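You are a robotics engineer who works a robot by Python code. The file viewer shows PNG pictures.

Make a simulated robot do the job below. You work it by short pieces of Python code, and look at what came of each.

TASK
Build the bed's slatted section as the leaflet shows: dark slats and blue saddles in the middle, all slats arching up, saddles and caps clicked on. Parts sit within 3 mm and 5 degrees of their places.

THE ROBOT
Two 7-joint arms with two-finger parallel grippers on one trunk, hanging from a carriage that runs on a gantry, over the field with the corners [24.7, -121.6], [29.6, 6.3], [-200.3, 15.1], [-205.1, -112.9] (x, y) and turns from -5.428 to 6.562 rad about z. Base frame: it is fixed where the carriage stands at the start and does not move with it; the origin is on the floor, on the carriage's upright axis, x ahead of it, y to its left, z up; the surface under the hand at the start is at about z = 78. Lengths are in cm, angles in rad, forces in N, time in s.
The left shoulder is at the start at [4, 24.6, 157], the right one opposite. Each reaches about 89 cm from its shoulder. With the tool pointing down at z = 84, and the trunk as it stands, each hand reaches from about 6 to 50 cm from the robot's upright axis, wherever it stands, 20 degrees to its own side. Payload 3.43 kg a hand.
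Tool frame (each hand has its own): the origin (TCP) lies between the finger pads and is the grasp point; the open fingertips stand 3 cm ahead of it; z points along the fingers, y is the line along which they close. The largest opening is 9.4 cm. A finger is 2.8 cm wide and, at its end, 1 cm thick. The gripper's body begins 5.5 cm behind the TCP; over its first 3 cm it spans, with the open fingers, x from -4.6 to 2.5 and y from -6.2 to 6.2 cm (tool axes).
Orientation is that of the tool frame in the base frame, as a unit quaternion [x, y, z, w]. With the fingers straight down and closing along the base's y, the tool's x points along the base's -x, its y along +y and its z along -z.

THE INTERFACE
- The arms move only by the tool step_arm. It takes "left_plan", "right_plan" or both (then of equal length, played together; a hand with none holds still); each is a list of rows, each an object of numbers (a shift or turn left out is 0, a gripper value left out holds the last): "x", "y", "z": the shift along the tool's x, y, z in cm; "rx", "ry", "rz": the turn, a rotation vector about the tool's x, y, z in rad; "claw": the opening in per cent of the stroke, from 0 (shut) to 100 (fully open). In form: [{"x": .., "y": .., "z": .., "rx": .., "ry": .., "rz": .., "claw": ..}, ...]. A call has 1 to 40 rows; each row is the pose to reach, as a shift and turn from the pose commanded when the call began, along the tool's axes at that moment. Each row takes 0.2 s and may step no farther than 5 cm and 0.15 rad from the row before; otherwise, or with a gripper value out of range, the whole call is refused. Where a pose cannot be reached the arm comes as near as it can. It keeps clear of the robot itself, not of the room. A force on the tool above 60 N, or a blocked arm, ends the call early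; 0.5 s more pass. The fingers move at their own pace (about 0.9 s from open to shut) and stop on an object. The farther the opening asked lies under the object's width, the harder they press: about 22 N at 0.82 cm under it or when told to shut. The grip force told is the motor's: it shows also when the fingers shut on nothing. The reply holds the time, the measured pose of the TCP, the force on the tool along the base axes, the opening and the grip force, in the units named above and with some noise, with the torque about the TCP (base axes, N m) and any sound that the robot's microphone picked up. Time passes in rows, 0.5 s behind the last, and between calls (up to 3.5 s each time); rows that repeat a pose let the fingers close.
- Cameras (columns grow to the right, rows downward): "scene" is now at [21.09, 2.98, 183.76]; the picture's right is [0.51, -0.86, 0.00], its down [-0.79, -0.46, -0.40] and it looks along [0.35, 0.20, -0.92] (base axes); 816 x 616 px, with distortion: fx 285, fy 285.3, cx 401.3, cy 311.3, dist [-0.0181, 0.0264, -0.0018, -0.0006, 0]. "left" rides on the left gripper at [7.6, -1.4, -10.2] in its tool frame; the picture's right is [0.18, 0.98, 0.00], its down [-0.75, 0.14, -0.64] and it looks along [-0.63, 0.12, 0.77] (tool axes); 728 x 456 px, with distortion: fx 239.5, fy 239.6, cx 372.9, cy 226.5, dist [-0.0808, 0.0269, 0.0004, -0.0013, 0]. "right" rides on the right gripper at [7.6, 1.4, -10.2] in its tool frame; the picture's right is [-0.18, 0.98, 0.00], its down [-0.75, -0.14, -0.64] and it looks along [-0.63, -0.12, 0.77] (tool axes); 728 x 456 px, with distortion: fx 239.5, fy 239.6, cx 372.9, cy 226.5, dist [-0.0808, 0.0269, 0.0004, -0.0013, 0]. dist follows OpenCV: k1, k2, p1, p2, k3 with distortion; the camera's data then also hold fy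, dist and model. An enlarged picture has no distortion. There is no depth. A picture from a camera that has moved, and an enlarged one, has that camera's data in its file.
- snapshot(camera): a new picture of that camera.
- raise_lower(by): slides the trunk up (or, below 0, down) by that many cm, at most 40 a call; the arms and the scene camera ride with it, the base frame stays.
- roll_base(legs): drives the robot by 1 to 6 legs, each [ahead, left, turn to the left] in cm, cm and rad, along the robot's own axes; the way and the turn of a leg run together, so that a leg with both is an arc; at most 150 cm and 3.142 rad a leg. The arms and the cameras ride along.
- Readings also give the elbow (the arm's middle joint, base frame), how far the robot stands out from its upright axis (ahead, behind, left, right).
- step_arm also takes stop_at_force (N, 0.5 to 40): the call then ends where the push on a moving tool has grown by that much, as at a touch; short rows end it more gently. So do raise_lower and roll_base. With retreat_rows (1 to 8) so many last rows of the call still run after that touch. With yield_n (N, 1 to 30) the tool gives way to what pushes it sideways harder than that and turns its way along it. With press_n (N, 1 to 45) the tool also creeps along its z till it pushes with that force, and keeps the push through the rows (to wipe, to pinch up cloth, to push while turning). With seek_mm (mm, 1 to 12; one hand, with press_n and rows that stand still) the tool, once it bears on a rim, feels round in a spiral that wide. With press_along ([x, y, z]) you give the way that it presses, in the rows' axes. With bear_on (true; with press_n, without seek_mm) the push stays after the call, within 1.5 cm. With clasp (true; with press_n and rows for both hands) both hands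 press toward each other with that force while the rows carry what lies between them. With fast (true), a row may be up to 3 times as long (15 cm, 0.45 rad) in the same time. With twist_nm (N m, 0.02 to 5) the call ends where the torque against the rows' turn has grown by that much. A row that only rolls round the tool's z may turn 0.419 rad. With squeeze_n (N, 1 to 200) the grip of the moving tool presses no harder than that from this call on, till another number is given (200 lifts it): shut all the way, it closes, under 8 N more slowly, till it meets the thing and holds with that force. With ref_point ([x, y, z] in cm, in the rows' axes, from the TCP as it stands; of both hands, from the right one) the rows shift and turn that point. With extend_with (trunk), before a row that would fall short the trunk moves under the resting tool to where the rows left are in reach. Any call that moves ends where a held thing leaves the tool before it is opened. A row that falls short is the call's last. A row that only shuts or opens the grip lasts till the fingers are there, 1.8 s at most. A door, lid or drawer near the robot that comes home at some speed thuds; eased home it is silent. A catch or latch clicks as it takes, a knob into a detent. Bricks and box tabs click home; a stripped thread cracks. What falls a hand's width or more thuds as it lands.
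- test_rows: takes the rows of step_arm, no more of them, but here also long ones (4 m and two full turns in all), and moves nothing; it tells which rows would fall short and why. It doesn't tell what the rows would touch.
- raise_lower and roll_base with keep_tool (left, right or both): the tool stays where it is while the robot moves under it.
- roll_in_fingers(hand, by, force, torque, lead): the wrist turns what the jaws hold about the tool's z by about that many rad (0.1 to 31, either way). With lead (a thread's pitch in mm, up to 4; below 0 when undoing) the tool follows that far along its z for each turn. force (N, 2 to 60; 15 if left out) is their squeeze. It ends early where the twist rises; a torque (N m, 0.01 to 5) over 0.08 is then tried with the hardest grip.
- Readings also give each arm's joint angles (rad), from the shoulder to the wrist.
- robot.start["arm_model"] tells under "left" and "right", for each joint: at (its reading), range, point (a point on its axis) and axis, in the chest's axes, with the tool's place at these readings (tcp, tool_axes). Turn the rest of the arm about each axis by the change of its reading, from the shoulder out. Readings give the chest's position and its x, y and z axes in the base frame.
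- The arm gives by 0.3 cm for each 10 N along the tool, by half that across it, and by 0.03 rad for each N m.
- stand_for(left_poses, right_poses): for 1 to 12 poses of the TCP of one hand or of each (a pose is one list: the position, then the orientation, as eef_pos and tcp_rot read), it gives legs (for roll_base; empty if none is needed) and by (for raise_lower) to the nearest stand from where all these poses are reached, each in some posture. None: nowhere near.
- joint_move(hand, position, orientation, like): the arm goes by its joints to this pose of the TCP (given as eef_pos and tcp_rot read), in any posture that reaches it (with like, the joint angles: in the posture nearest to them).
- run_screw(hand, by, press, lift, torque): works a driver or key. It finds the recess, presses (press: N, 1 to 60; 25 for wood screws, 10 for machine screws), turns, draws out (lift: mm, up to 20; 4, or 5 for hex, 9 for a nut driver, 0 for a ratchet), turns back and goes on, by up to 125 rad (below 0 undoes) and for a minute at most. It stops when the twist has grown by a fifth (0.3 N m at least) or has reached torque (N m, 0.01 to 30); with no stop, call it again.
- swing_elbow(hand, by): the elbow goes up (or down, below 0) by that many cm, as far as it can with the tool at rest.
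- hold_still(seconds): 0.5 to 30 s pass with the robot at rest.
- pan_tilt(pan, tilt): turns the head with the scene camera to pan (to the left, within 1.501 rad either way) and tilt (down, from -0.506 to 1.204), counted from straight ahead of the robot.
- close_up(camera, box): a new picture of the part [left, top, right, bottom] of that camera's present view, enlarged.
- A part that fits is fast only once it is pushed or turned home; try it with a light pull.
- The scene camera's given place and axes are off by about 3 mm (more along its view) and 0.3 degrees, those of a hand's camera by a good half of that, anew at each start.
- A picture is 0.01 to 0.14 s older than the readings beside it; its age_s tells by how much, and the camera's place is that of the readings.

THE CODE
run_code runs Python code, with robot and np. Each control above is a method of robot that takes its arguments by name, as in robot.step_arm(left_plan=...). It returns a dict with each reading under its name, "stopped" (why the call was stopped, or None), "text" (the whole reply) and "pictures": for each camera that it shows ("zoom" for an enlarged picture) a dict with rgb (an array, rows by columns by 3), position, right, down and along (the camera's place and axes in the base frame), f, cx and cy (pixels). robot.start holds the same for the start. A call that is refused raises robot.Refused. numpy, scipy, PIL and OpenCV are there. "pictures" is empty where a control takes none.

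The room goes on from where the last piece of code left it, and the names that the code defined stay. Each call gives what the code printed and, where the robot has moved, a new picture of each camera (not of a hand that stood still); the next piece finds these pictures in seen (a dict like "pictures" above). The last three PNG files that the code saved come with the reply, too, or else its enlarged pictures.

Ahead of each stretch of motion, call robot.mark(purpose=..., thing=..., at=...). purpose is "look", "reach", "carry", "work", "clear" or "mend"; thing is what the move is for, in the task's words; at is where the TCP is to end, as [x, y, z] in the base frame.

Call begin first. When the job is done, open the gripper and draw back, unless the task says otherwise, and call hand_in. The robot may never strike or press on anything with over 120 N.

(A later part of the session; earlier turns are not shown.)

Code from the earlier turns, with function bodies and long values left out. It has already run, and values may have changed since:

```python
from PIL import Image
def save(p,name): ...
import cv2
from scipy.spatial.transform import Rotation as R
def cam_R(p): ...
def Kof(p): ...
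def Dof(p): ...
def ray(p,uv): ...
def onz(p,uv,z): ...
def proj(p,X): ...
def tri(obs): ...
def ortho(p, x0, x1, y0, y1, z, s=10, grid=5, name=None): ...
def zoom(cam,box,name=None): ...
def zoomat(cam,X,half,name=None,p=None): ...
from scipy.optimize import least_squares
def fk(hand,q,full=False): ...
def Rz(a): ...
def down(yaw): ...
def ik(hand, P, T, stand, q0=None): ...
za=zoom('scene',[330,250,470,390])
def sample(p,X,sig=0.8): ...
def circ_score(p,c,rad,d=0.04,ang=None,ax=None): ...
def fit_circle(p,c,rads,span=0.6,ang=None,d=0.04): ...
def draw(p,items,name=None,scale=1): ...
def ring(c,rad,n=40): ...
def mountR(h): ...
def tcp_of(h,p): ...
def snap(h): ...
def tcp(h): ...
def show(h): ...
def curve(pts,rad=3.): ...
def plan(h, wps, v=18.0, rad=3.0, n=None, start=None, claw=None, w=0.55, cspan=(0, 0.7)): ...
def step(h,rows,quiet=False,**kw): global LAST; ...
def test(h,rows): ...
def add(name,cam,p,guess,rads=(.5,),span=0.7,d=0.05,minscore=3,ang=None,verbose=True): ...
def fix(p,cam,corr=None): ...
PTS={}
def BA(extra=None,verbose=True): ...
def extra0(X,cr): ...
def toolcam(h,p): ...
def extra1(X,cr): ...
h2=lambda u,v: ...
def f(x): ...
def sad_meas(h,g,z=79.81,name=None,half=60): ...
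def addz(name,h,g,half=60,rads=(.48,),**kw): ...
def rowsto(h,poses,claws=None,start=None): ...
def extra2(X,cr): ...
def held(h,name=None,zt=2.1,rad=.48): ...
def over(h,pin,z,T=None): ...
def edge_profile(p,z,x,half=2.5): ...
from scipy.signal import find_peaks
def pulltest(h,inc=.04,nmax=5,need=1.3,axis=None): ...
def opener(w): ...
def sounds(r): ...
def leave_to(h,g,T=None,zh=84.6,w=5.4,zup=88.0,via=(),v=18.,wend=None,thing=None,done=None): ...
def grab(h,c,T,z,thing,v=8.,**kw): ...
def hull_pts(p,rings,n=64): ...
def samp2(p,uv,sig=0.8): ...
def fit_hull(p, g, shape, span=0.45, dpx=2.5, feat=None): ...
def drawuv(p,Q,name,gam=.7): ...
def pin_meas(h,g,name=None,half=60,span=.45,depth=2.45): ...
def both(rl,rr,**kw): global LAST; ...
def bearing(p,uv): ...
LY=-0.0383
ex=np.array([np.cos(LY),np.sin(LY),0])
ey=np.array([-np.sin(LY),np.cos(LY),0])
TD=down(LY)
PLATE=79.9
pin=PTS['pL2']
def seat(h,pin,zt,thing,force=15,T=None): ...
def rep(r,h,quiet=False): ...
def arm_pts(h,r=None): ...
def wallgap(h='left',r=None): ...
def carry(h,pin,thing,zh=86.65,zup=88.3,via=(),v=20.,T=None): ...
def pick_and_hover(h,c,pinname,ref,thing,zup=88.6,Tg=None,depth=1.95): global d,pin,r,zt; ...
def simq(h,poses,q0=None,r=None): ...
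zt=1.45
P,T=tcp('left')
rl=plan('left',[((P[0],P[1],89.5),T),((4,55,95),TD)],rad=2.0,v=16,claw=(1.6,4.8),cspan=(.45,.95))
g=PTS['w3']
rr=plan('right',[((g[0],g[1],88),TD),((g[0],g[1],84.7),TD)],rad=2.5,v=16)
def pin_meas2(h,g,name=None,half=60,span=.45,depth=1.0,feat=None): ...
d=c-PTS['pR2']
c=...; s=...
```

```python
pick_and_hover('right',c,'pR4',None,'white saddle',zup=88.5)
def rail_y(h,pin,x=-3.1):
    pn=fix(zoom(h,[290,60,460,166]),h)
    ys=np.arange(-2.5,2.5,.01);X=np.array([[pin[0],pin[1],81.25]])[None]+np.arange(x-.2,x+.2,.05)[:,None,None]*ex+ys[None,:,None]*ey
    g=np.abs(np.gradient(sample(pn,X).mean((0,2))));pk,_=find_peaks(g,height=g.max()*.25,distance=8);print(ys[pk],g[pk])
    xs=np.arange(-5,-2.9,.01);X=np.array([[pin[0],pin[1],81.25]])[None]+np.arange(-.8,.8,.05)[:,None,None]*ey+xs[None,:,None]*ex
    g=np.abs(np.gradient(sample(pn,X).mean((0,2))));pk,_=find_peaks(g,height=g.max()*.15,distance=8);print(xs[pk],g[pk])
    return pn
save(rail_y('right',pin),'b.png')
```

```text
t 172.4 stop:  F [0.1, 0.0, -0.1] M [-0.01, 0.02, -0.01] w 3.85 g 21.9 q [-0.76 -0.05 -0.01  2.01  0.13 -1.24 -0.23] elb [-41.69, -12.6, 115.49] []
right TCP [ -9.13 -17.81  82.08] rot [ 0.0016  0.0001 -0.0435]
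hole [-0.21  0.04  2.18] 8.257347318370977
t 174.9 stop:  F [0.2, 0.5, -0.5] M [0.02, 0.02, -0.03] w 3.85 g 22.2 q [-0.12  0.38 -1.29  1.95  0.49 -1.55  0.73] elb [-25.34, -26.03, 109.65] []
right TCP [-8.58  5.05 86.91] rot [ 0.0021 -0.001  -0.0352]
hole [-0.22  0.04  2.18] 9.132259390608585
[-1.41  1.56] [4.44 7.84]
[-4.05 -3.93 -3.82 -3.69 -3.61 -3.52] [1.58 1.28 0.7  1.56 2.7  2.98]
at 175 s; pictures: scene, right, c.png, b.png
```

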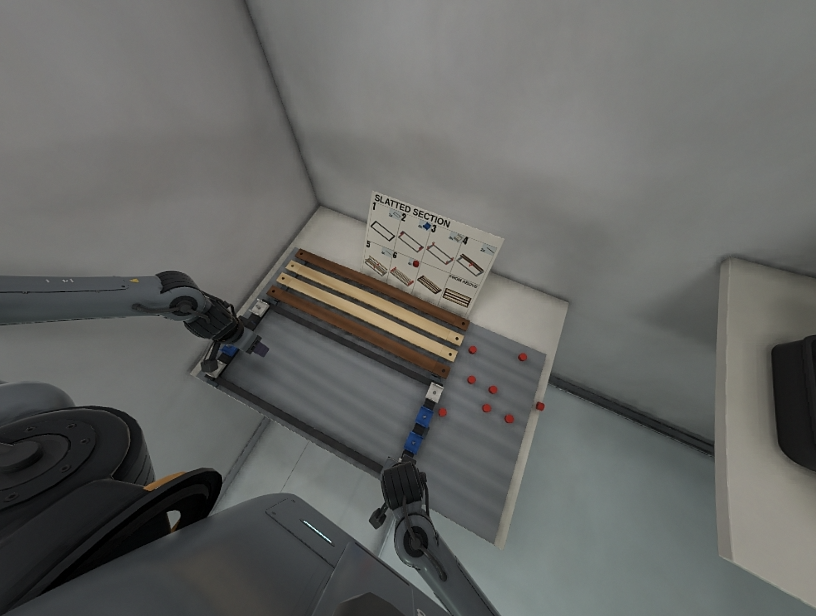

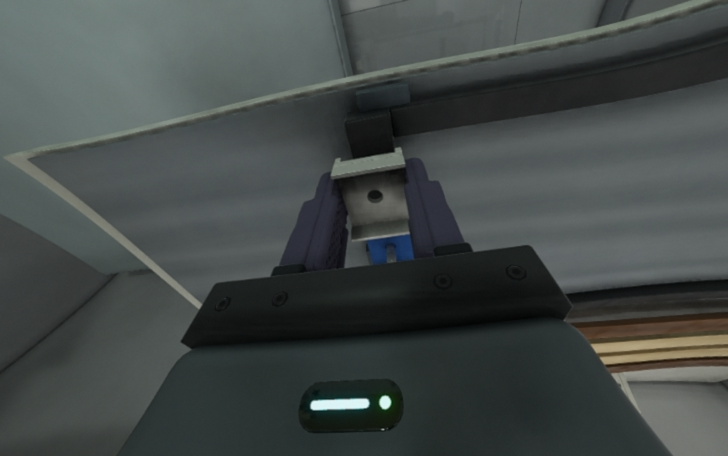

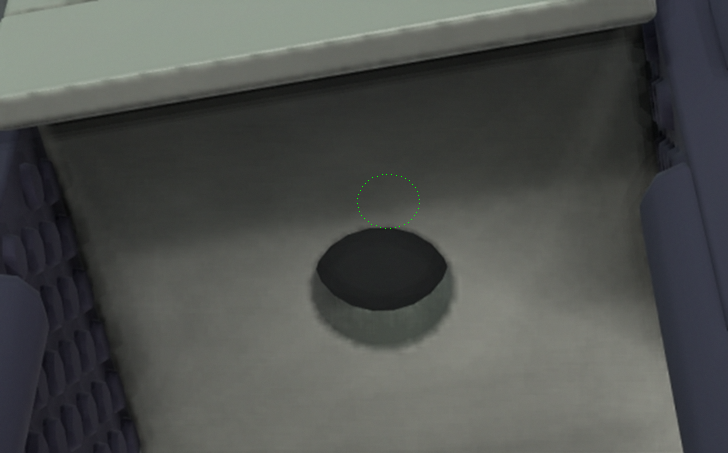

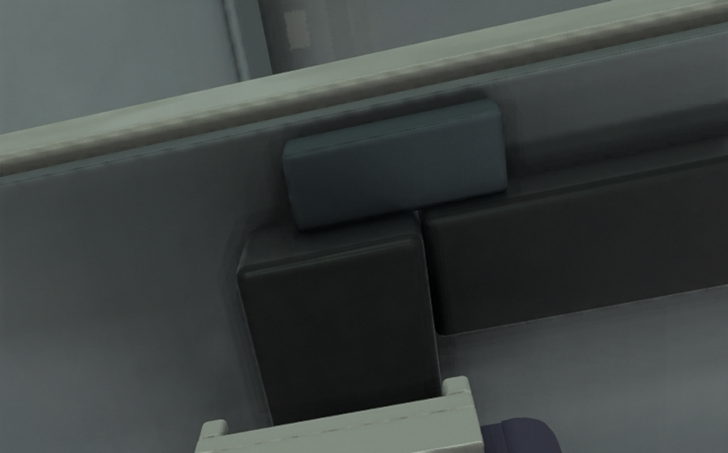

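```python
r=seat('right',pin+[-.07,.05,0],zt,'white saddle',force=18)
ok=any('snap' in x for x in sounds(r)) and pulltest('right',inc=.04);print(ok)
```

```text
t 178.0 stop: stopped in row 13 (right hand): the force on the tool changed by as much as F [0.8, -1.8, 0.2] M [-0.02, -0.02, -0.01] w 3.85 g 22.3 q [-0.17  0.34 -1.23  1.86  0.47 -1.46  0.7 ] elb [-26.59, -25.0, 109.61] ['heard: snap']
right TCP [-8.81  5.24 83.9 ] rot [ 0.0024 -0.0011 -0.0351]
  pull 1 [1.33, -1.44, -3.62] [-8.81  5.24 83.91] []
True
at 179 s; pictures: scene, right
```

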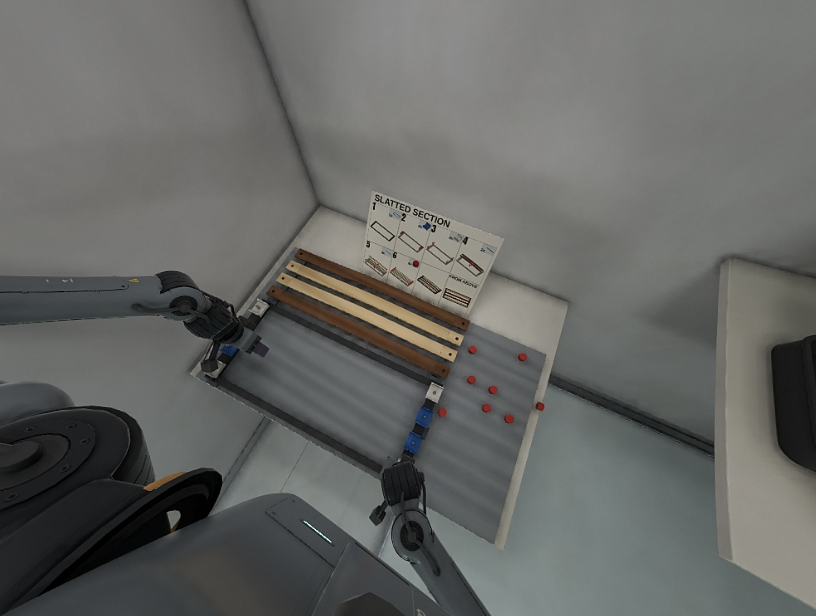

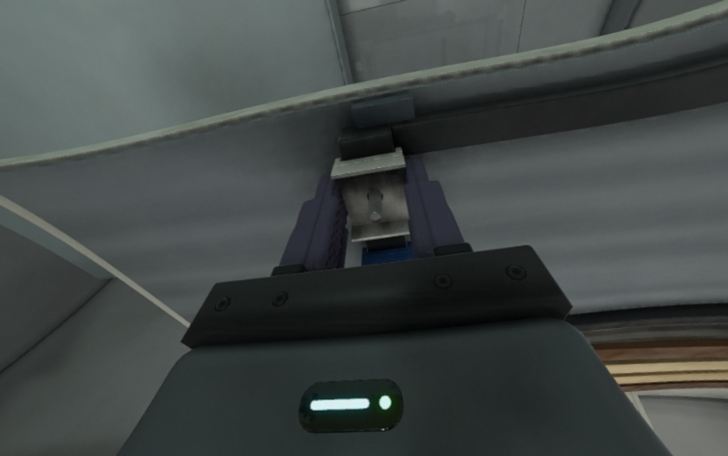

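```python
P,T=tcp('right');robot.mark(purpose='clear',thing='white saddle',at=[16,-18.8,88])
r=robot.step_arm(right_plan=opener(5.2));print(r['right_width'],sounds(r))
P,T=tcp('right')
r=step('right',plan('right',[((P[0],P[1],88.6),T),((16,-18.8,88),TD)],rad=1.8,v=20,claw=(5.2,4.4),cspan=(.4,.9)))
def holes(g,z,span=.8,half=68,p=None,d=.06):
    p=fix(zoomat('scene',[g[0],g[1],z],half),'scene') if p is None else p
    c,rad,s=fit_circle(p,[g[0],g[1],z],(.5,),span=span,d=d);return c,s,p
SL={}
for i in range(1,5):
    a,sa,_=holes(PTS['sR%d'%i],81.06);b,sb,_=holes(PTS['sL%d'%i],81.06);SL[i]=(a,b)
    print(i,a,b,round(sa,1),round(sb,1),'len',np.linalg.norm(a-b).round(2),'yaw',round(-np.arctan2(b[0]-a[0],b[1]-a[1]),4),'moved',a-PTS['sR%d'%i],b-PTS['sL%d'%i])
lf=zoom('scene',[350,180,520,330],'a.png')
rv=zoom('right',[440,60,728,330],'b.png')
st=(-22.09,7.95,-0.1218,142.2)
q1,e,m,el=ik('left',(22.7,36,93),down(LY-np.pi/2),st);print(q1,e,m,el)
q0=np.array(r['left_joint angles'])
for f in np.linspace(0,1,9):
    P_,T_,pts=fk('left',q0+(q1-q0)*f,True);Rb=Rz(st[2]);o=np.array([st[0],st[1],st[3]]);print((Rb@P_+o).round(1),(Rb@T_)[:,2],(pts[3:6]@Rb.T+o).round(0).tolist())
```

```text
5.25 []
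t 182.7 stop:  F [0.1, -0.8, -0.1] M [-0.02, -0.01, 0.0] w 4.42 g 0.1 q [-0.06  0.02 -0.13  1.69  0.24 -1.63 -0.18] elb [-20.27, -17.25, 108.41] []
right TCP [ 15.84 -18.75  88.14] rot [-0.0017  0.0011 -0.0368]
1 [21.48  4.01 81.06] [23.9  67.89 81.06] 6.3 7.5 len 63.92 yaw -0.038 moved [ 0.01 -0.01  0.  ] [-0.01  0.02  0.  ]
2 [27.27  3.78 81.06] [29.69 67.66 81.06] 12.4 10.2 len 63.92 yaw -0.0378 moved [ 0.03 -0.02  0.01] [-0.02  0.   -0.  ]
3 [33.04  3.55 81.06] [35.5  67.43 81.06] 12.7 10.7 len 63.93 yaw -0.0385 moved [-0.02 -0.02  0.  ] [0.01 0.01 0.  ]
4 [38.83  3.32 81.06] [41.29 67.21 81.06] 7.3 7.2 len 63.93 yaw -0.0385 moved [-0.04 -0.02 -0.  ] [ 0.01 -0.02  0.  ]
[-0.04  0.03  0.16  1.79  0.21 -1.76 -1.85] 0.0030492033706563675 0.24375598289500489 [-13.13  33.32 108.26]
[ 4.  55.  94.8] [-0.  0. -1.] [[-12.0, 66.0, 142.0], [5.0, 57.0, 121.0], [4.0, 55.0, 114.0]]
[16.7 47.7 95.1] [ 0.28 -0.   -0.96] [[-7.0, 65.0, 138.0], [11.0, 51.0, 120.0], [11.0, 48.0, 113.0]]
[26.6 38.3 97.6] [ 0.51 -0.06 -0.86] [[-3.0, 62.0, 133.0], [15.0, 44.0, 120.0], [17.0, 40.0, 114.0]]
[ 33.4  30.4 101.9] [ 0.68 -0.09 -0.72] [[-0.0, 59.0, 127.0], [18.0, 38.0, 120.0], [20.0, 32.0, 116.0]]
[ 37.6  26.4 106.1] [ 0.77 -0.03 -0.64] [[-0.0, 55.0, 122.0], [19.0, 34.0, 120.0], [23.0, 27.0, 118.0]]
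[ 39.4  26.9 108. ] [ 0.76  0.08 -0.65] [[-1.0, 50.0, 117.0], [20.0, 31.0, 120.0], [25.0, 25.0, 120.0]]
[ 38.   30.3 105.9] [ 0.61  0.18 -0.77] [[-4.0, 44.0, 112.0], [20.0, 31.0, 118.0], [26.0, 27.0, 121.0]]
[ 32.5  34.2 100.2] [ 0.34  0.17 -0.92] [[-8.0, 39.0, 110.0], [19.0, 32.0, 115.0], [26.0, 31.0, 118.0]]
[22.7 36.  93. ] [ 0.  0. -1.] [[-13.0, 33.0, 108.0], [15.0, 34.0, 110.0], [23.0, 36.0, 112.0]]
at 183 s; pictures: scene, right, a.png, b.png
```

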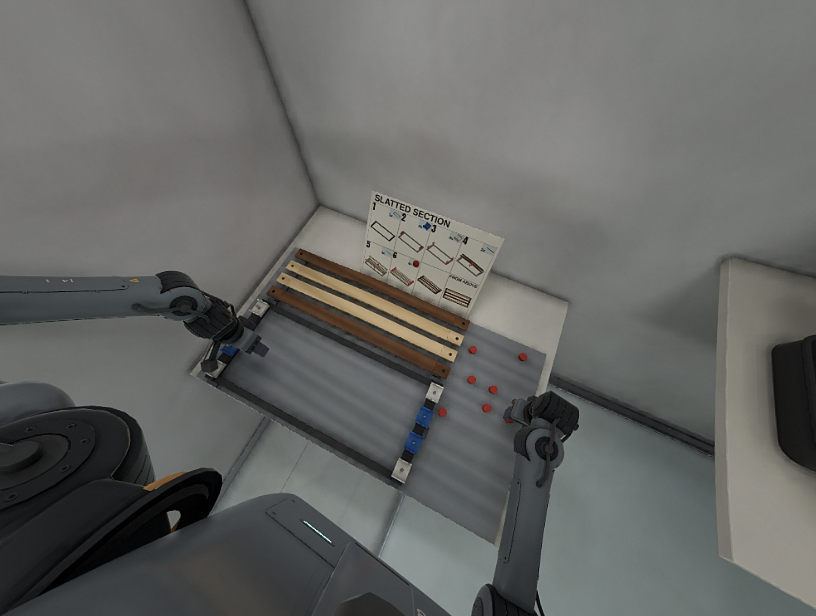

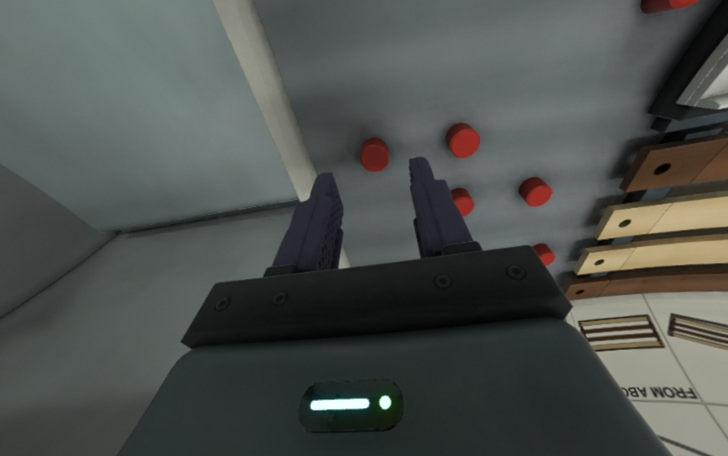

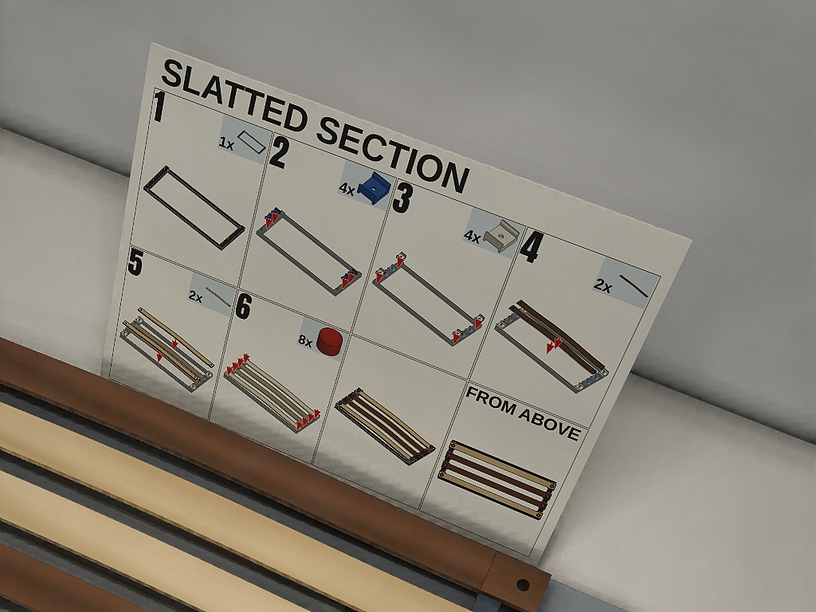

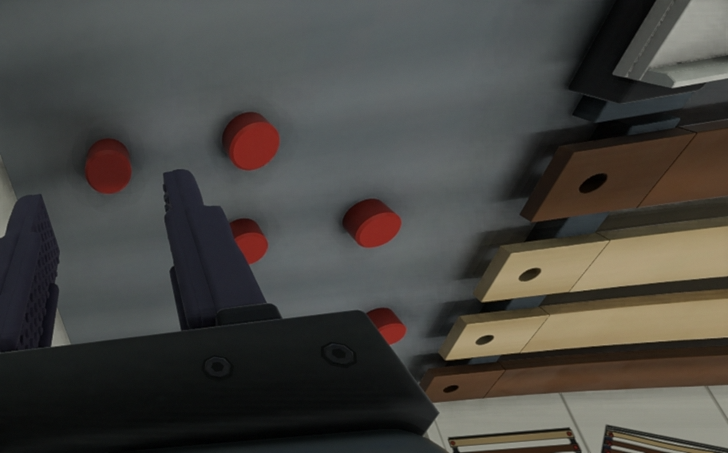

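```python
pa,pb_=fix(za,'scene'),fix(lf,'scene')
for u,v in[((203,90),(156,88)),((178,219),(131,247)),((360,338),(352,333)),((541,569),(528,556)),((421,217),(398,178)),((594,471),(588,427)),((341,443),(313,464))]:
    X,res=tri([(pa,u),(pb_,v)]);print(X,res,'ahead of slat 4 centre',round((X-(SL[4][0]+SL[4][1])/2)@ex,2))
# mid-span height: far and near top edges of each slat seen from two scene positions
def slat_edges(p,c,z,rng=3.2):
    xs=np.arange(-rng,rng,.01);X=np.array([[c[0],c[1],z]])[None]+np.arange(-2,2,.1)[:,None,None]*ey+xs[None,:,None]*ex
    v=sample(p,X).mean(0);g=np.linalg.norm(np.gradient(v,axis=0),axis=1);pk,_=find_peaks(g,height=g.max()*.25,distance=10);return xs[pk],g[pk]
zm=fix(zoomat('scene',[31,35.5,82.5],68,'a.png'),'scene')
for i in range(1,5):
    c=(SL[i][0]+SL[i][1])/2;print(i,c,slat_edges(zm,c,82.5))
c=(SL[1][0]+SL[1][1])/2
TS=down(LY-np.pi/2)
robot.mark(purpose='reach',thing='dark slat',at=[c[0],c[1],84.5])
r=robot.joint_move(hand='left',position=[float(c[0]),float(c[1]),92.],orientation=[float(x) for x in R.from_matrix(TS).as_quat()],like=[float(x) for x in q1]);LAST=r;rep(r,'left')
```

```text
[ 56.73  42.89 102.07] [0.06 0.06] ahead of slat 4 centre 16.36
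[50.44 43.33 90.16] [0.06 0.06] ahead of slat 4 centre 10.06
[48.05 23.33 93.32] [0.54 0.54] ahead of slat 4 centre 8.43
[42.74  3.52 78.3 ] [0.07 0.07] ahead of slat 4 centre 3.89
[ 55.71  22.93 102.41] [0.04 0.04] ahead of slat 4 centre 16.1
[48.66  3.45 91.05] [0.03 0.03] ahead of slat 4 centre 9.81
[43.39 23.58 78.65] [0.02 0.02] ahead of slat 4 centre 3.78
1 [22.69 35.95 81.06] (array([-2.96, -2.14, -1.91,  1.87,  2.6 ,  2.77]), array([3.62, 3.92, 1.8 , 2.77, 1.25, 3.03]))
2 [28.48 35.72 81.06] (array([-3.03, -2.2 , -1.95,  1.83,  2.67]), array([ 3.04,  7.09, 10.06, 10.93,  2.87]))
3 [34.27 35.49 81.06] (array([-3.12, -2.27, -1.97,  1.8 ,  2.56]), array([2.87, 9.02, 6.84, 9.02, 3.41]))
4 [40.06 35.27 81.06] (array([-2.37, -1.97,  1.87]), array([4.19, 1.72, 5.27]))
t 187.6 stop:  F [-0.2, -0.7, -1.0] M [0.02, -0.01, 0.0] w 4.83 g 0.0 q [-0.04  0.01  0.2   1.76  0.1  -1.74 -1.78] elb [-13.05, 32.83, 108.25] []
left TCP [22.74 35.88 92.08] rot [-0.0031  0.0009 -1.6114]
at 188 s; pictures: scene, left, a.png
```

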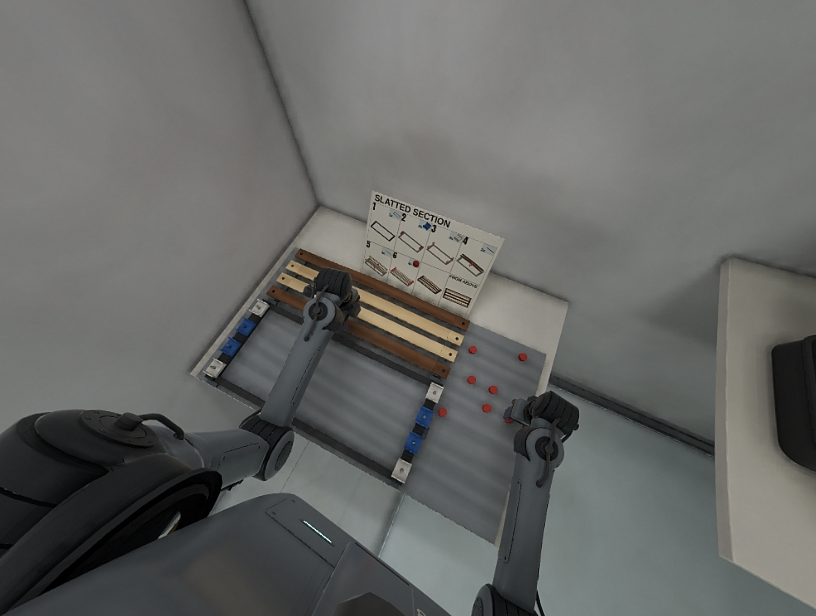

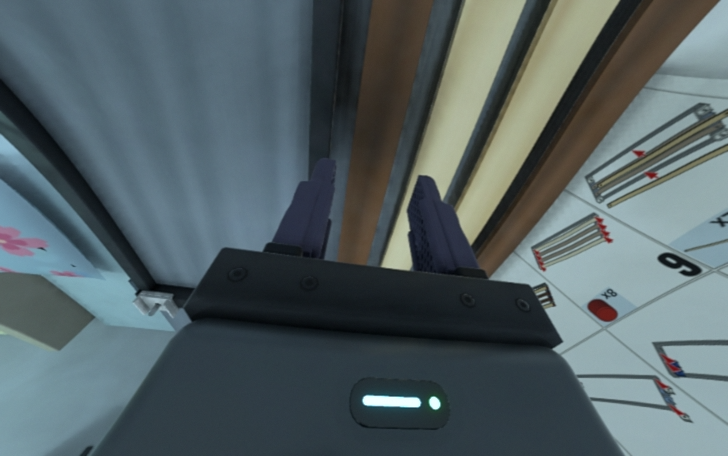

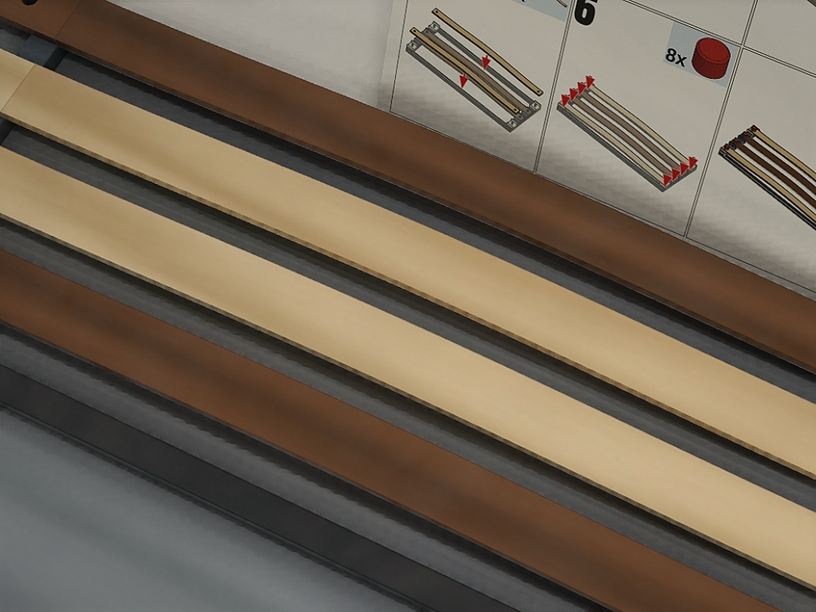

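```python
def slat_centre(c,z=82.4):
    p=fix(zoom('left',[290,60,480,180]),'left')
    xs=np.arange(-2.4,2.4,.01);X=np.array([[c[0],c[1],z]])[None]+np.arange(2.6,4.5,.1)[:,None,None]*ey+xs[None,:,None]*ex
    g=np.linalg.norm(np.gradient(sample(p,X).mean(0),axis=0),axis=1)
    sc=[(g[i]+g[j],(xs[i]+xs[j])/2,xs[j]-xs[i]) for i in range(len(xs)) for j in range(i+368,min(i+392,len(xs)))]
    s,m,w=max(sc);print('slat centre offset',round(m,2),'width',round(w,2));return m
def grip_slat(i,thing,first=None):
    global r
    c=(SL[i][0]+SL[i][1])/2
    m=slat_centre(c);assert abs(m)<.35
    r=grab('left',c+m*ex,TS,84.3,thing)
    assert 3.55<r['left_width']<3.95
c=(SL[1][0]+SL[1][1])/2
r=step('left',plan('left',[((c[0],c[1],86.3),TS)],v=12))
grip_slat(1,'dark slat')
zoom('left',[290,120,470,240],'a.png')
a,sa,_=holes(SL[1][0],81.06);b,sb,_=holes(SL[1][1],81.06);print(a-SL[1][0],b-SL[1][1],sa,sb)
```

```text
t 189.0 stop:  F [0.1, 0.2, -0.2] M [0.04, -0.01, 0.02] w 4.83 g 0.1 q [-0.04 -0.01  0.21  1.61  0.08 -1.57 -1.78] elb [-13.28, 32.54, 108.05] []
left TCP [22.55 36.06 86.31] rot [ 0.0037  0.0022 -1.6114]
slat centre offset -0.05 width 3.77
t 190.8 stop:  F [-0.5, 0.0, -0.2] M [0.18, -0.01, -0.08] w 3.78 g 21.9 q [-0.02 -0.01  0.21  1.54  0.08 -1.52 -1.77] elb [-12.99, 32.0, 108.26] []
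left TCP [22.86 35.89 84.36] rot [ 0.0027  0.0034 -1.6037]
[0.08 0.   0.  ] [ 0.08 -0.01  0.  ] 6.321187141999719 7.666049783272758
at 191 s; pictures: scene, left, a.png
```

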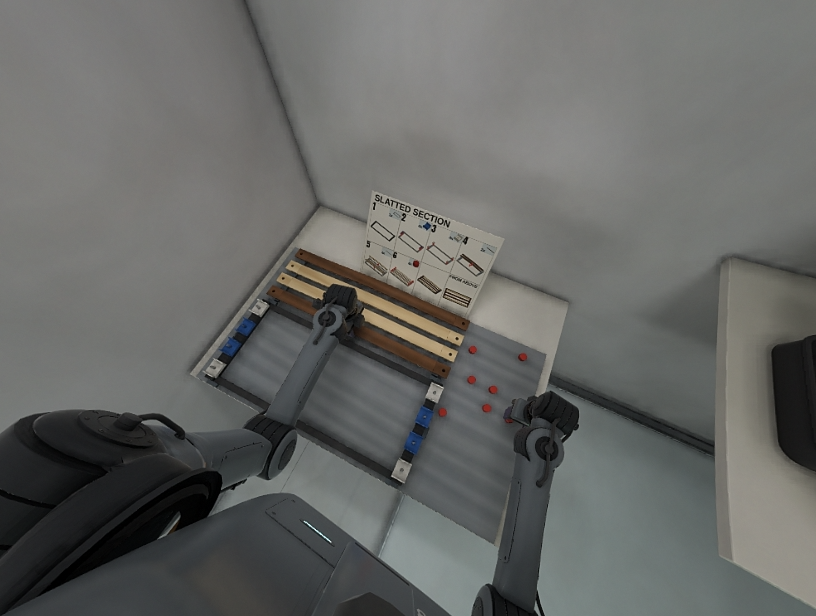

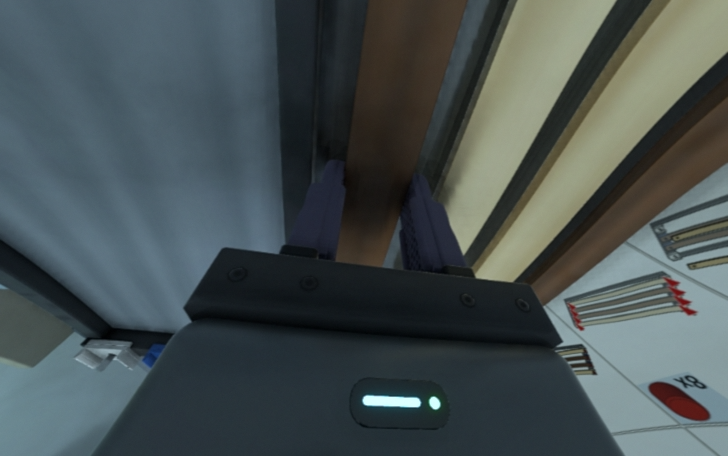

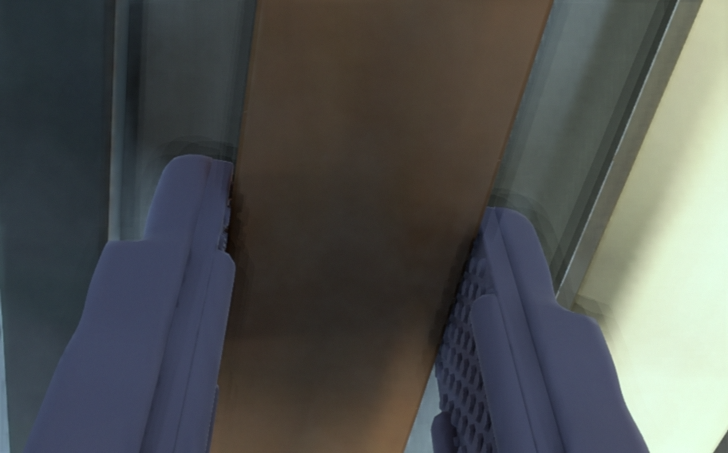

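```python
def slat_pose(k,dz,name=True):
    # holes of the carried slat near pin pair k; dz: lift of the TCP since the grip
    zm=81.06+dz;pr,pl=PTS['pR%d'%k],PTS['pL%d'%k]
    a,sa,pa=holes(pr,zm,span=.8);b,sb,pb=holes(pl,zm,span=1.1,d=.07)
    ua,ub=proj(pa,a)[0],proj(pb,b)[0]
    def f(t): return np.linalg.norm(onz(pa,ua,zm-t[0])-onz(pb,ub,zm+t[0]))-63.92
    t=least_squares(f,[0.]).x[0];A,B=onz(pa,ua,zm-t),onz(pb,ub,zm+t)
    if name:
        ims=[]
        for p,c,g in((pb,b,pl),(pa,a,pr)):
            im=draw(p,[ring(c,.5),ring([g[0],g[1],c[2]],.05,8)]);u,v=proj(p,c)[0].astype(int);u=min(max(u,120),696);v=min(max(v,120),492)
            ims.append(cv2.resize(im[v-120:v+120,u-120:u+120],None,fx=2,fy=2,interpolation=cv2.INTER_CUBIC))
        Image.fromarray(np.hstack(ims)).save('a.png')
    print('right hole off',(A-pr)[:2],'underside over tip %.2f'%(A[2]-.8-83.75),'| left hole off',(B-pl)[:2],'underside over tip %.2f'%(B[2]-.8-83.75),'scores',round(sa,1),round(sb,1))
    return A,B
def carry_slat(i,k,thing):
    global G0,r
    P,T=tcp('left');G0=P.copy();c=(SL[i][0]+SL[i][1])/2;tg=(PTS['pR%d'%k]+PTS['pL%d'%k])/2
    Q=np.array([tg[0],tg[1]+(P[1]-c[1]),P[2]])
    robot.mark(purpose='carry',thing=thing,at=list(Q+[0,0,1.5]))
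    rows=plan('left',[(P+[0,0,5.8],TS),(Q+[0,0,5.8],TS),(Q+[0,0,4.6],TS)],rad=[1.2,1.0],v=11,start=(P,T))
    t=robot.test_rows(left_plan=rows);assert 'every row is in reach' in t['text'],t['text']
    r=step('left',rows)
    return slat_pose(k,tcp('left')[0][2]-G0[2])
A,B=carry_slat(1,2,'dark slat')
```

```text
t 193.7 stop:  F [-0.2, 0.2, -1.9] M [0.0, 0.02, -0.03] w 3.78 g 21.8 q [-0.46 -0.14  0.26  2.06  0.13 -1.57 -1.91] elb [-27.95, 29.52, 110.77] []
left TCP [ 7.43 36.57 88.86] rot [ 0.0012 -0.0077 -1.6115]
right hole off [-0.54  0.14] underside over tip 1.30 | left hole off [-0.01  0.07] underside over tip 0.71 scores 6.6 6.9
at 194 s; pictures: scene, left, a.png
```

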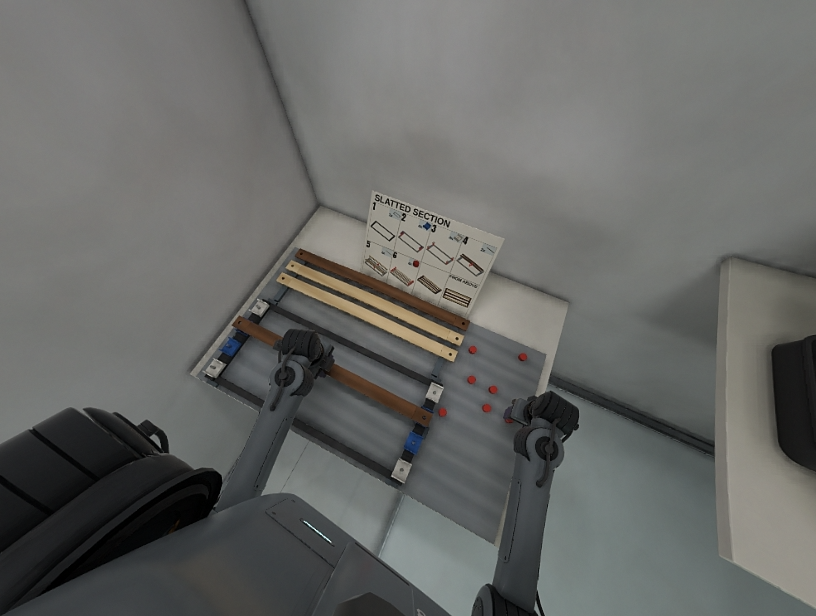

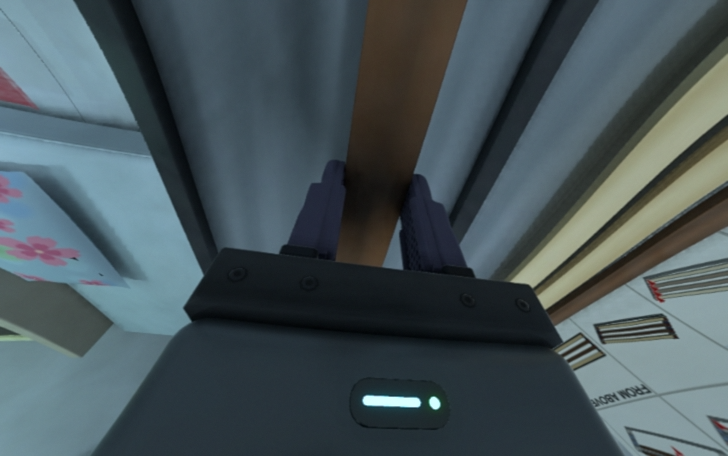

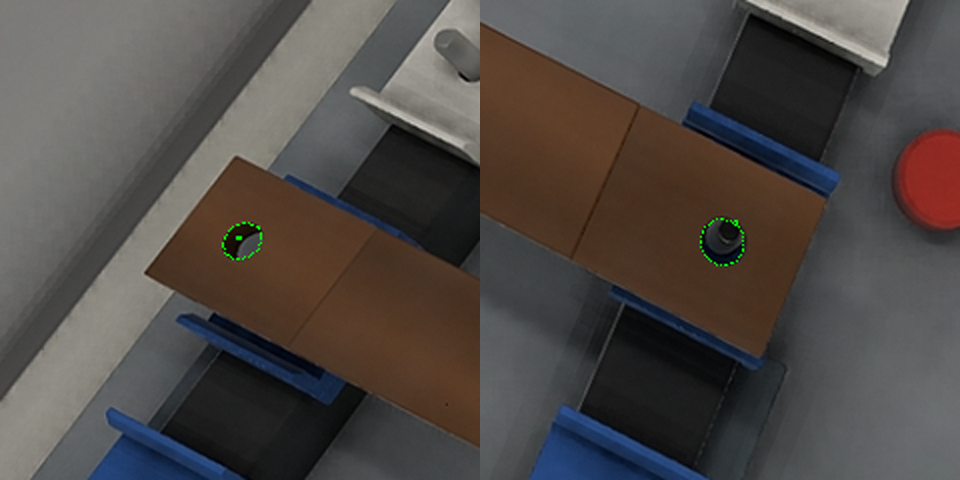

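```python
def slat_target(A,B,k,over_tip,roll=True):
    P,T=tcp('left');z=83.75+.8+over_tip
    a=np.r_[PTS['pR%d'%k][:2],z];b=np.r_[PTS['pL%d'%k][:2],z]
    u=(B-A)/np.linalg.norm(B-A);v=(b-a)/np.linalg.norm(b-a)
    Rm=R.from_rotvec(np.cross(u,v)).as_matrix()
    if roll:
        y=(Rm@T)[:,1];ang=np.arcsin(y[2]);Rr=R.from_rotvec(v*ang).as_matrix()
        if abs((Rr@y)[2])>abs(y[2]):Rr=Rr.T
        Rm=Rr@Rm
    return (a+b)/2+Rm@(P-(A+B)/2),Rm@T
def slat_adjust(A,B,k,over_tip):
    global r
    Q,T=slat_target(A,B,k,over_tip)
    r=step('left',plan('left',[(Q,T)],n=3))
    return slat_pose(k,tcp('left')[0][2]-G0[2])
A,B=slat_adjust(A,B,2,.45)
```

```text
t 194.8 stop:  F [0.8, 0.2, -1.1] M [-0.03, 0.0, 0.01] w 3.78 g 22.3 q [-0.45 -0.12  0.24  2.03  0.13 -1.56 -1.88] elb [-27.47, 30.18, 110.76] []
left TCP [ 7.8  36.48 88.28] rot [ 0.0025  0.0008 -1.6029]
right hole off [0.14 0.06] underside over tip 0.48 | left hole off [0.09 0.02] underside over tip 0.37 scores 6.4 7.4
at 195 s; pictures: scene, left, a.png
```

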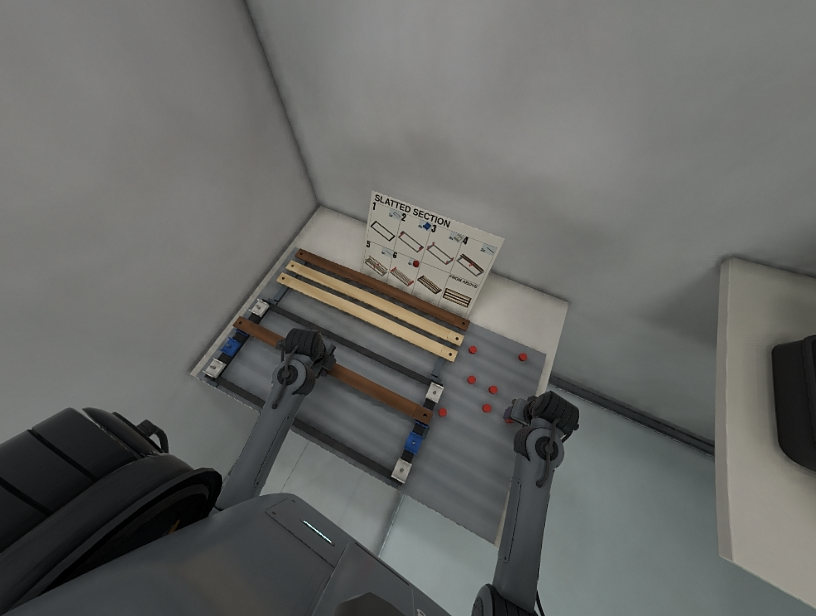

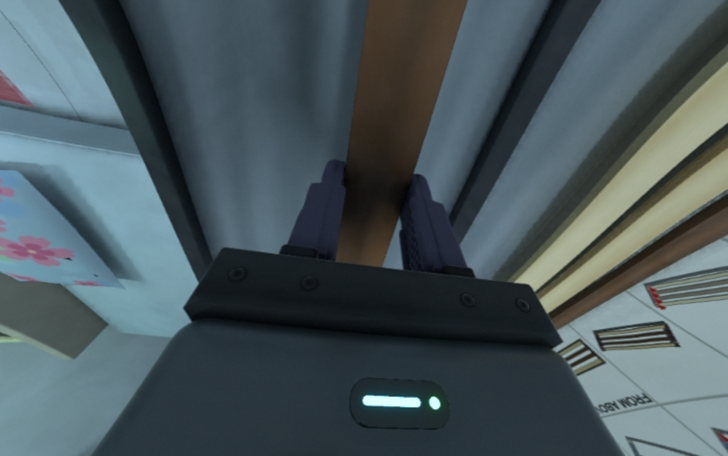

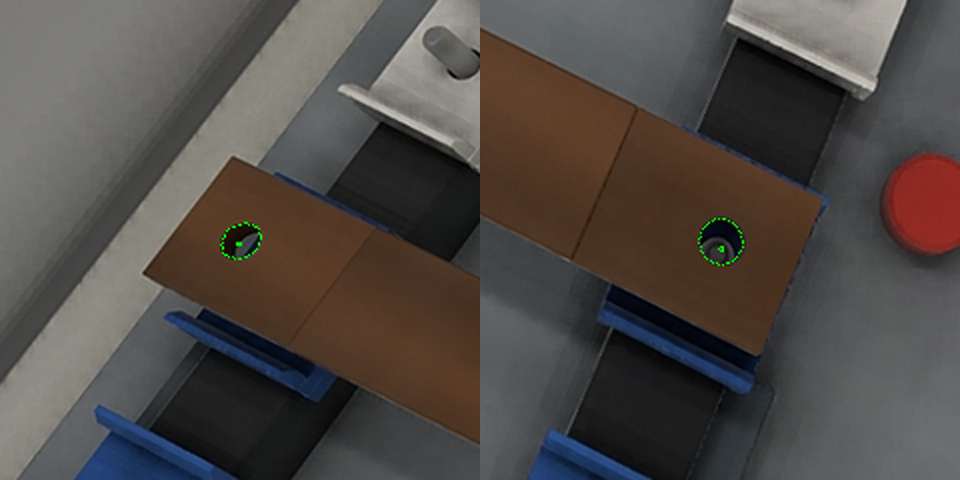

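```python
def slat_down(A,B,k,thing,force=6):
    global r
    Q,T=slat_target(A,B,k,0,roll=False);now=(A[2]+B[2])/2-84.55
    robot.mark(purpose='carry',thing=thing,at=list(Q-[0,0,1.97]))
    zs=[now-.12,.1,-.12,-.35,-.65,-1.0,-1.35,-1.65,-1.85]+list(np.arange(-2.0,-2.7,-.12))
    r=step('left',rowsto('left',[(Q+[0,0,z],T) for z in zs]),stop_at_force=force)
    dz=tcp('left')[0][2]-G0[2];print('lift since grip',round(dz,2),'(seated: about 1.52)')
    return dz
dz=slat_down(A,B,2,'dark slat')
def ends_pic(k,name='b.png',z=82.6):
    ims=[]
    for g in(PTS['pL%d'%k],PTS['pR%d'%k]):
        c=[g[0],g[1],z];p=fix(zoomat('scene',c,68),'scene');im=(255*(p['rgb']/255.)**.75).astype('uint8');u,v=proj(p,c)[0].astype(int);u=min(max(u,130),686);v=min(max(v,130),482)
        ims.append(cv2.resize(im[v-130:v+130,u-130:u+130],None,fx=2,fy=2,interpolation=cv2.INTER_CUBIC))
    Image.fromarray(np.hstack(ims)).save(name)
ends_pic(2)
```

```text
t 197.8 stop: stopped in row 13 (left hand): the force on the tool changed by as much as  F [0.9, 0.2, 0.1] M [0.16, -0.01, -0.05] w 3.78 g 21.8 q [-0.45 -0.13  0.25  1.97  0.12 -1.5  -1.89] elb [-27.61, 29.49, 110.57] []
left TCP [ 7.78 36.34 85.93] rot [ 0.0026  0.0017 -1.6056]
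lift since grip 1.57 (seated: about 1.52)
at 198 s; pictures: scene, left, b.png
```

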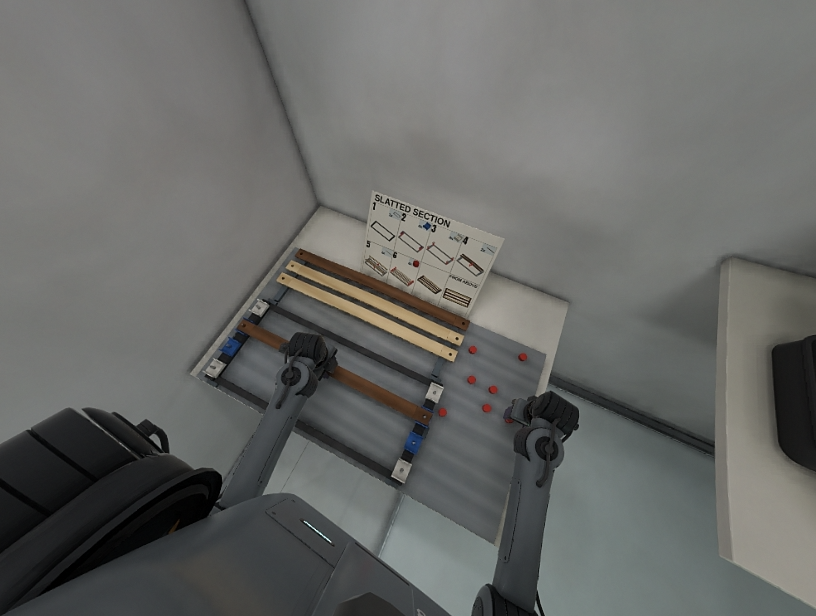

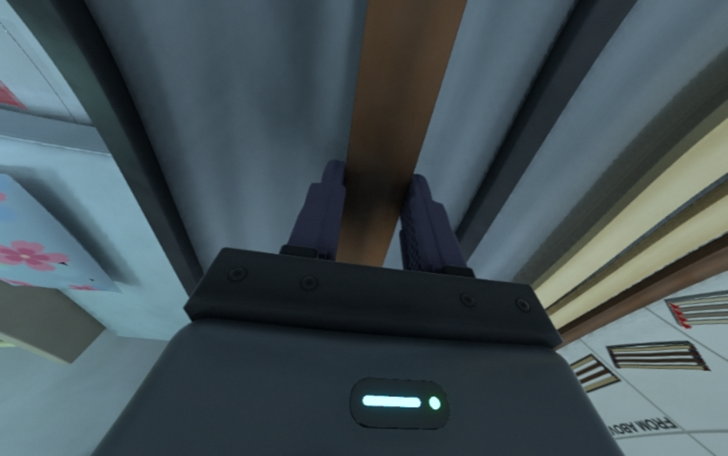

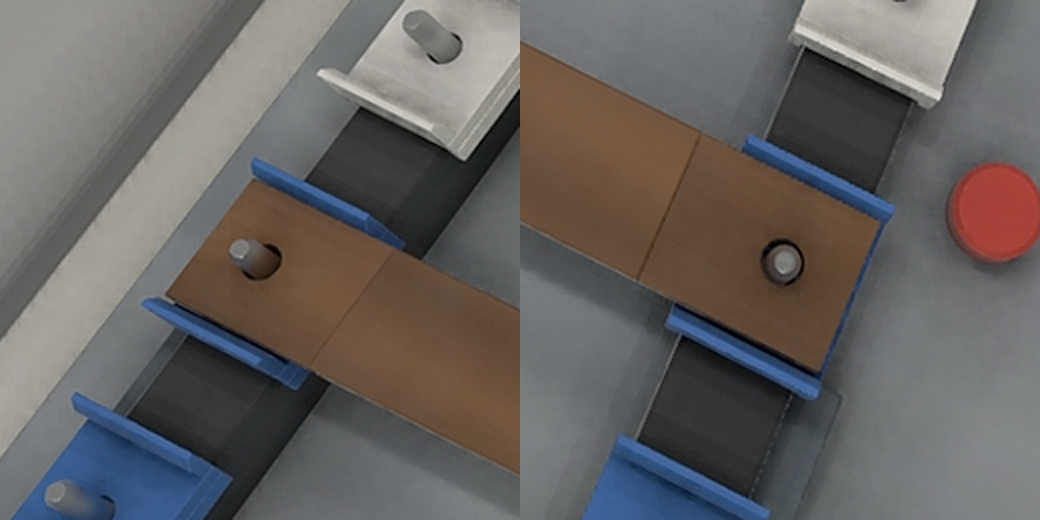

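```python
def to_slat(i,thing,done):
    global r
    P,T=tcp('left');robot.mark(purpose='clear',thing=done,at=list(P+[0,0,3]))
    r=robot.step_arm(left_plan=opener(4.8));print('opened',r['left_width'],sounds(r))
    P,T=tcp('left');c=(SL[i][0]+SL[i][1])/2
    robot.mark(purpose='reach',thing=thing,at=[c[0],c[1],84.3])
    rows=plan('left',[((P[0],P[1],89.3),T),((c[0],c[1],88.8),TS),((c[0],c[1],86.3),TS)],rad=[1.2,2.0],v=18,start=(P,T))
    full=rows+rowsto('left',[((c[0],c[1],84.2),TS)],start=(P,T))
    t=robot.test_rows(left_plan=full);assert 'every row is in reach' in t['text'],t['text']
    r=step('left',rows)
to_slat(4,'dark slat','dark slat')
c=(SL[4][0]+SL[4][1])/2;slat_centre(c)
zoom('left',[290,60,560,240],'a.png')
```

```text
opened 4.77 []
t 201.9 stop:  F [-0.3, -0.4, -0.6] M [0.03, 0.02, 0.0] w 4.77 g 0.0 q [ 0.55  0.09  0.17  0.82  0.04 -1.38 -1.71] elb [5.32, 32.96, 114.75] []
left TCP [40.12 35.33 86.26] rot [-0.0016 -0.0045 -1.6067]
slat centre offset 0.1 width 3.91
at 202 s; pictures: scene, left, a.png
```

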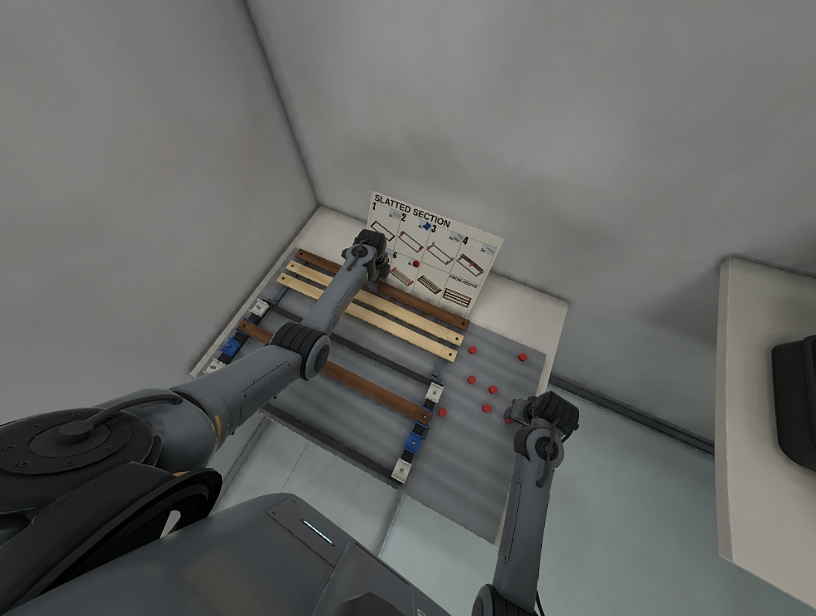

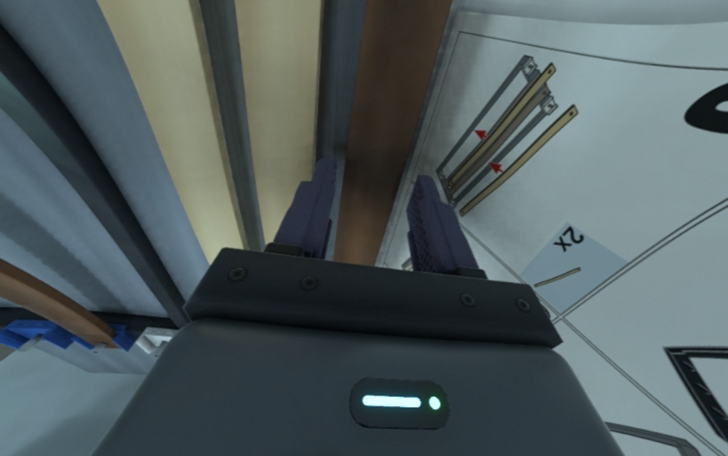

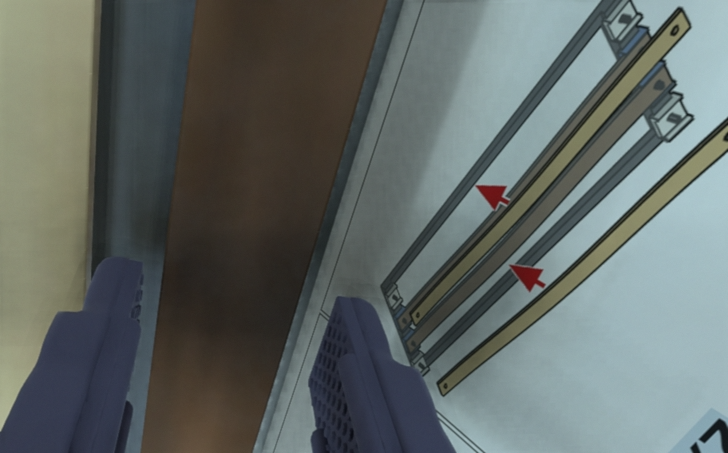

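```python
r=grab('left',c+.03*ex,TS,84.3,'dark slat')
assert 3.55<r['left_width']<3.95
def carry_slat(i,k,thing):
    global G0,r
    P,T=tcp('left');G0=P.copy();c=(SL[i][0]+SL[i][1])/2;tg=(PTS['pR%d'%k]+PTS['pL%d'%k])/2
    Q=np.array([tg[0],tg[1]+(P[1]-c[1]),P[2]])
    robot.mark(purpose='carry',thing=thing,at=list(Q+[0,0,1.5]))
    rows=plan('left',[(P+[0,0,6.0],TS),(Q+[0,0,6.0],TS),(Q+[0,0,4.7],TS)],rad=[1.2,1.0],v=13,start=(P,T))
    t=robot.test_rows(left_plan=rows);assert 'every row is in reach' in t['text'],t['text']
    r=step('left',rows)
    return slat_pose(k,tcp('left')[0][2]-G0[2])
A,B=carry_slat(4,3,'dark slat')
```

```text
t 203.8 stop:  F [0.4, -1.0, -0.6] M [0.17, -0.03, -0.01] w 3.77 g 21.9 q [ 0.59  0.09  0.15  0.7   0.04 -1.3  -1.7 ] elb [6.33, 33.02, 115.79] []
left TCP [40.14 35.28 84.25] rot [ 0.0008  0.005  -1.6055]
t 209.0 stop:  F [1.0, 0.1, -1.5] M [-0.02, 0.02, 0.0] w 3.77 g 21.9 q [-0.62 -0.18  0.15  2.15  0.79 -1.49 -2.51] elb [-32.45, 28.15, 113.39] []
left TCP [ 0.42 36.92 88.98] rot [-0.0012 -0.0038 -1.6144]
right hole off [-0.19  0.07] underside over tip 1.53 | left hole off [0.25 0.05] underside over tip 0.95 scores 6.9 7.1
at 209 s; pictures: scene, left, a.png
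```

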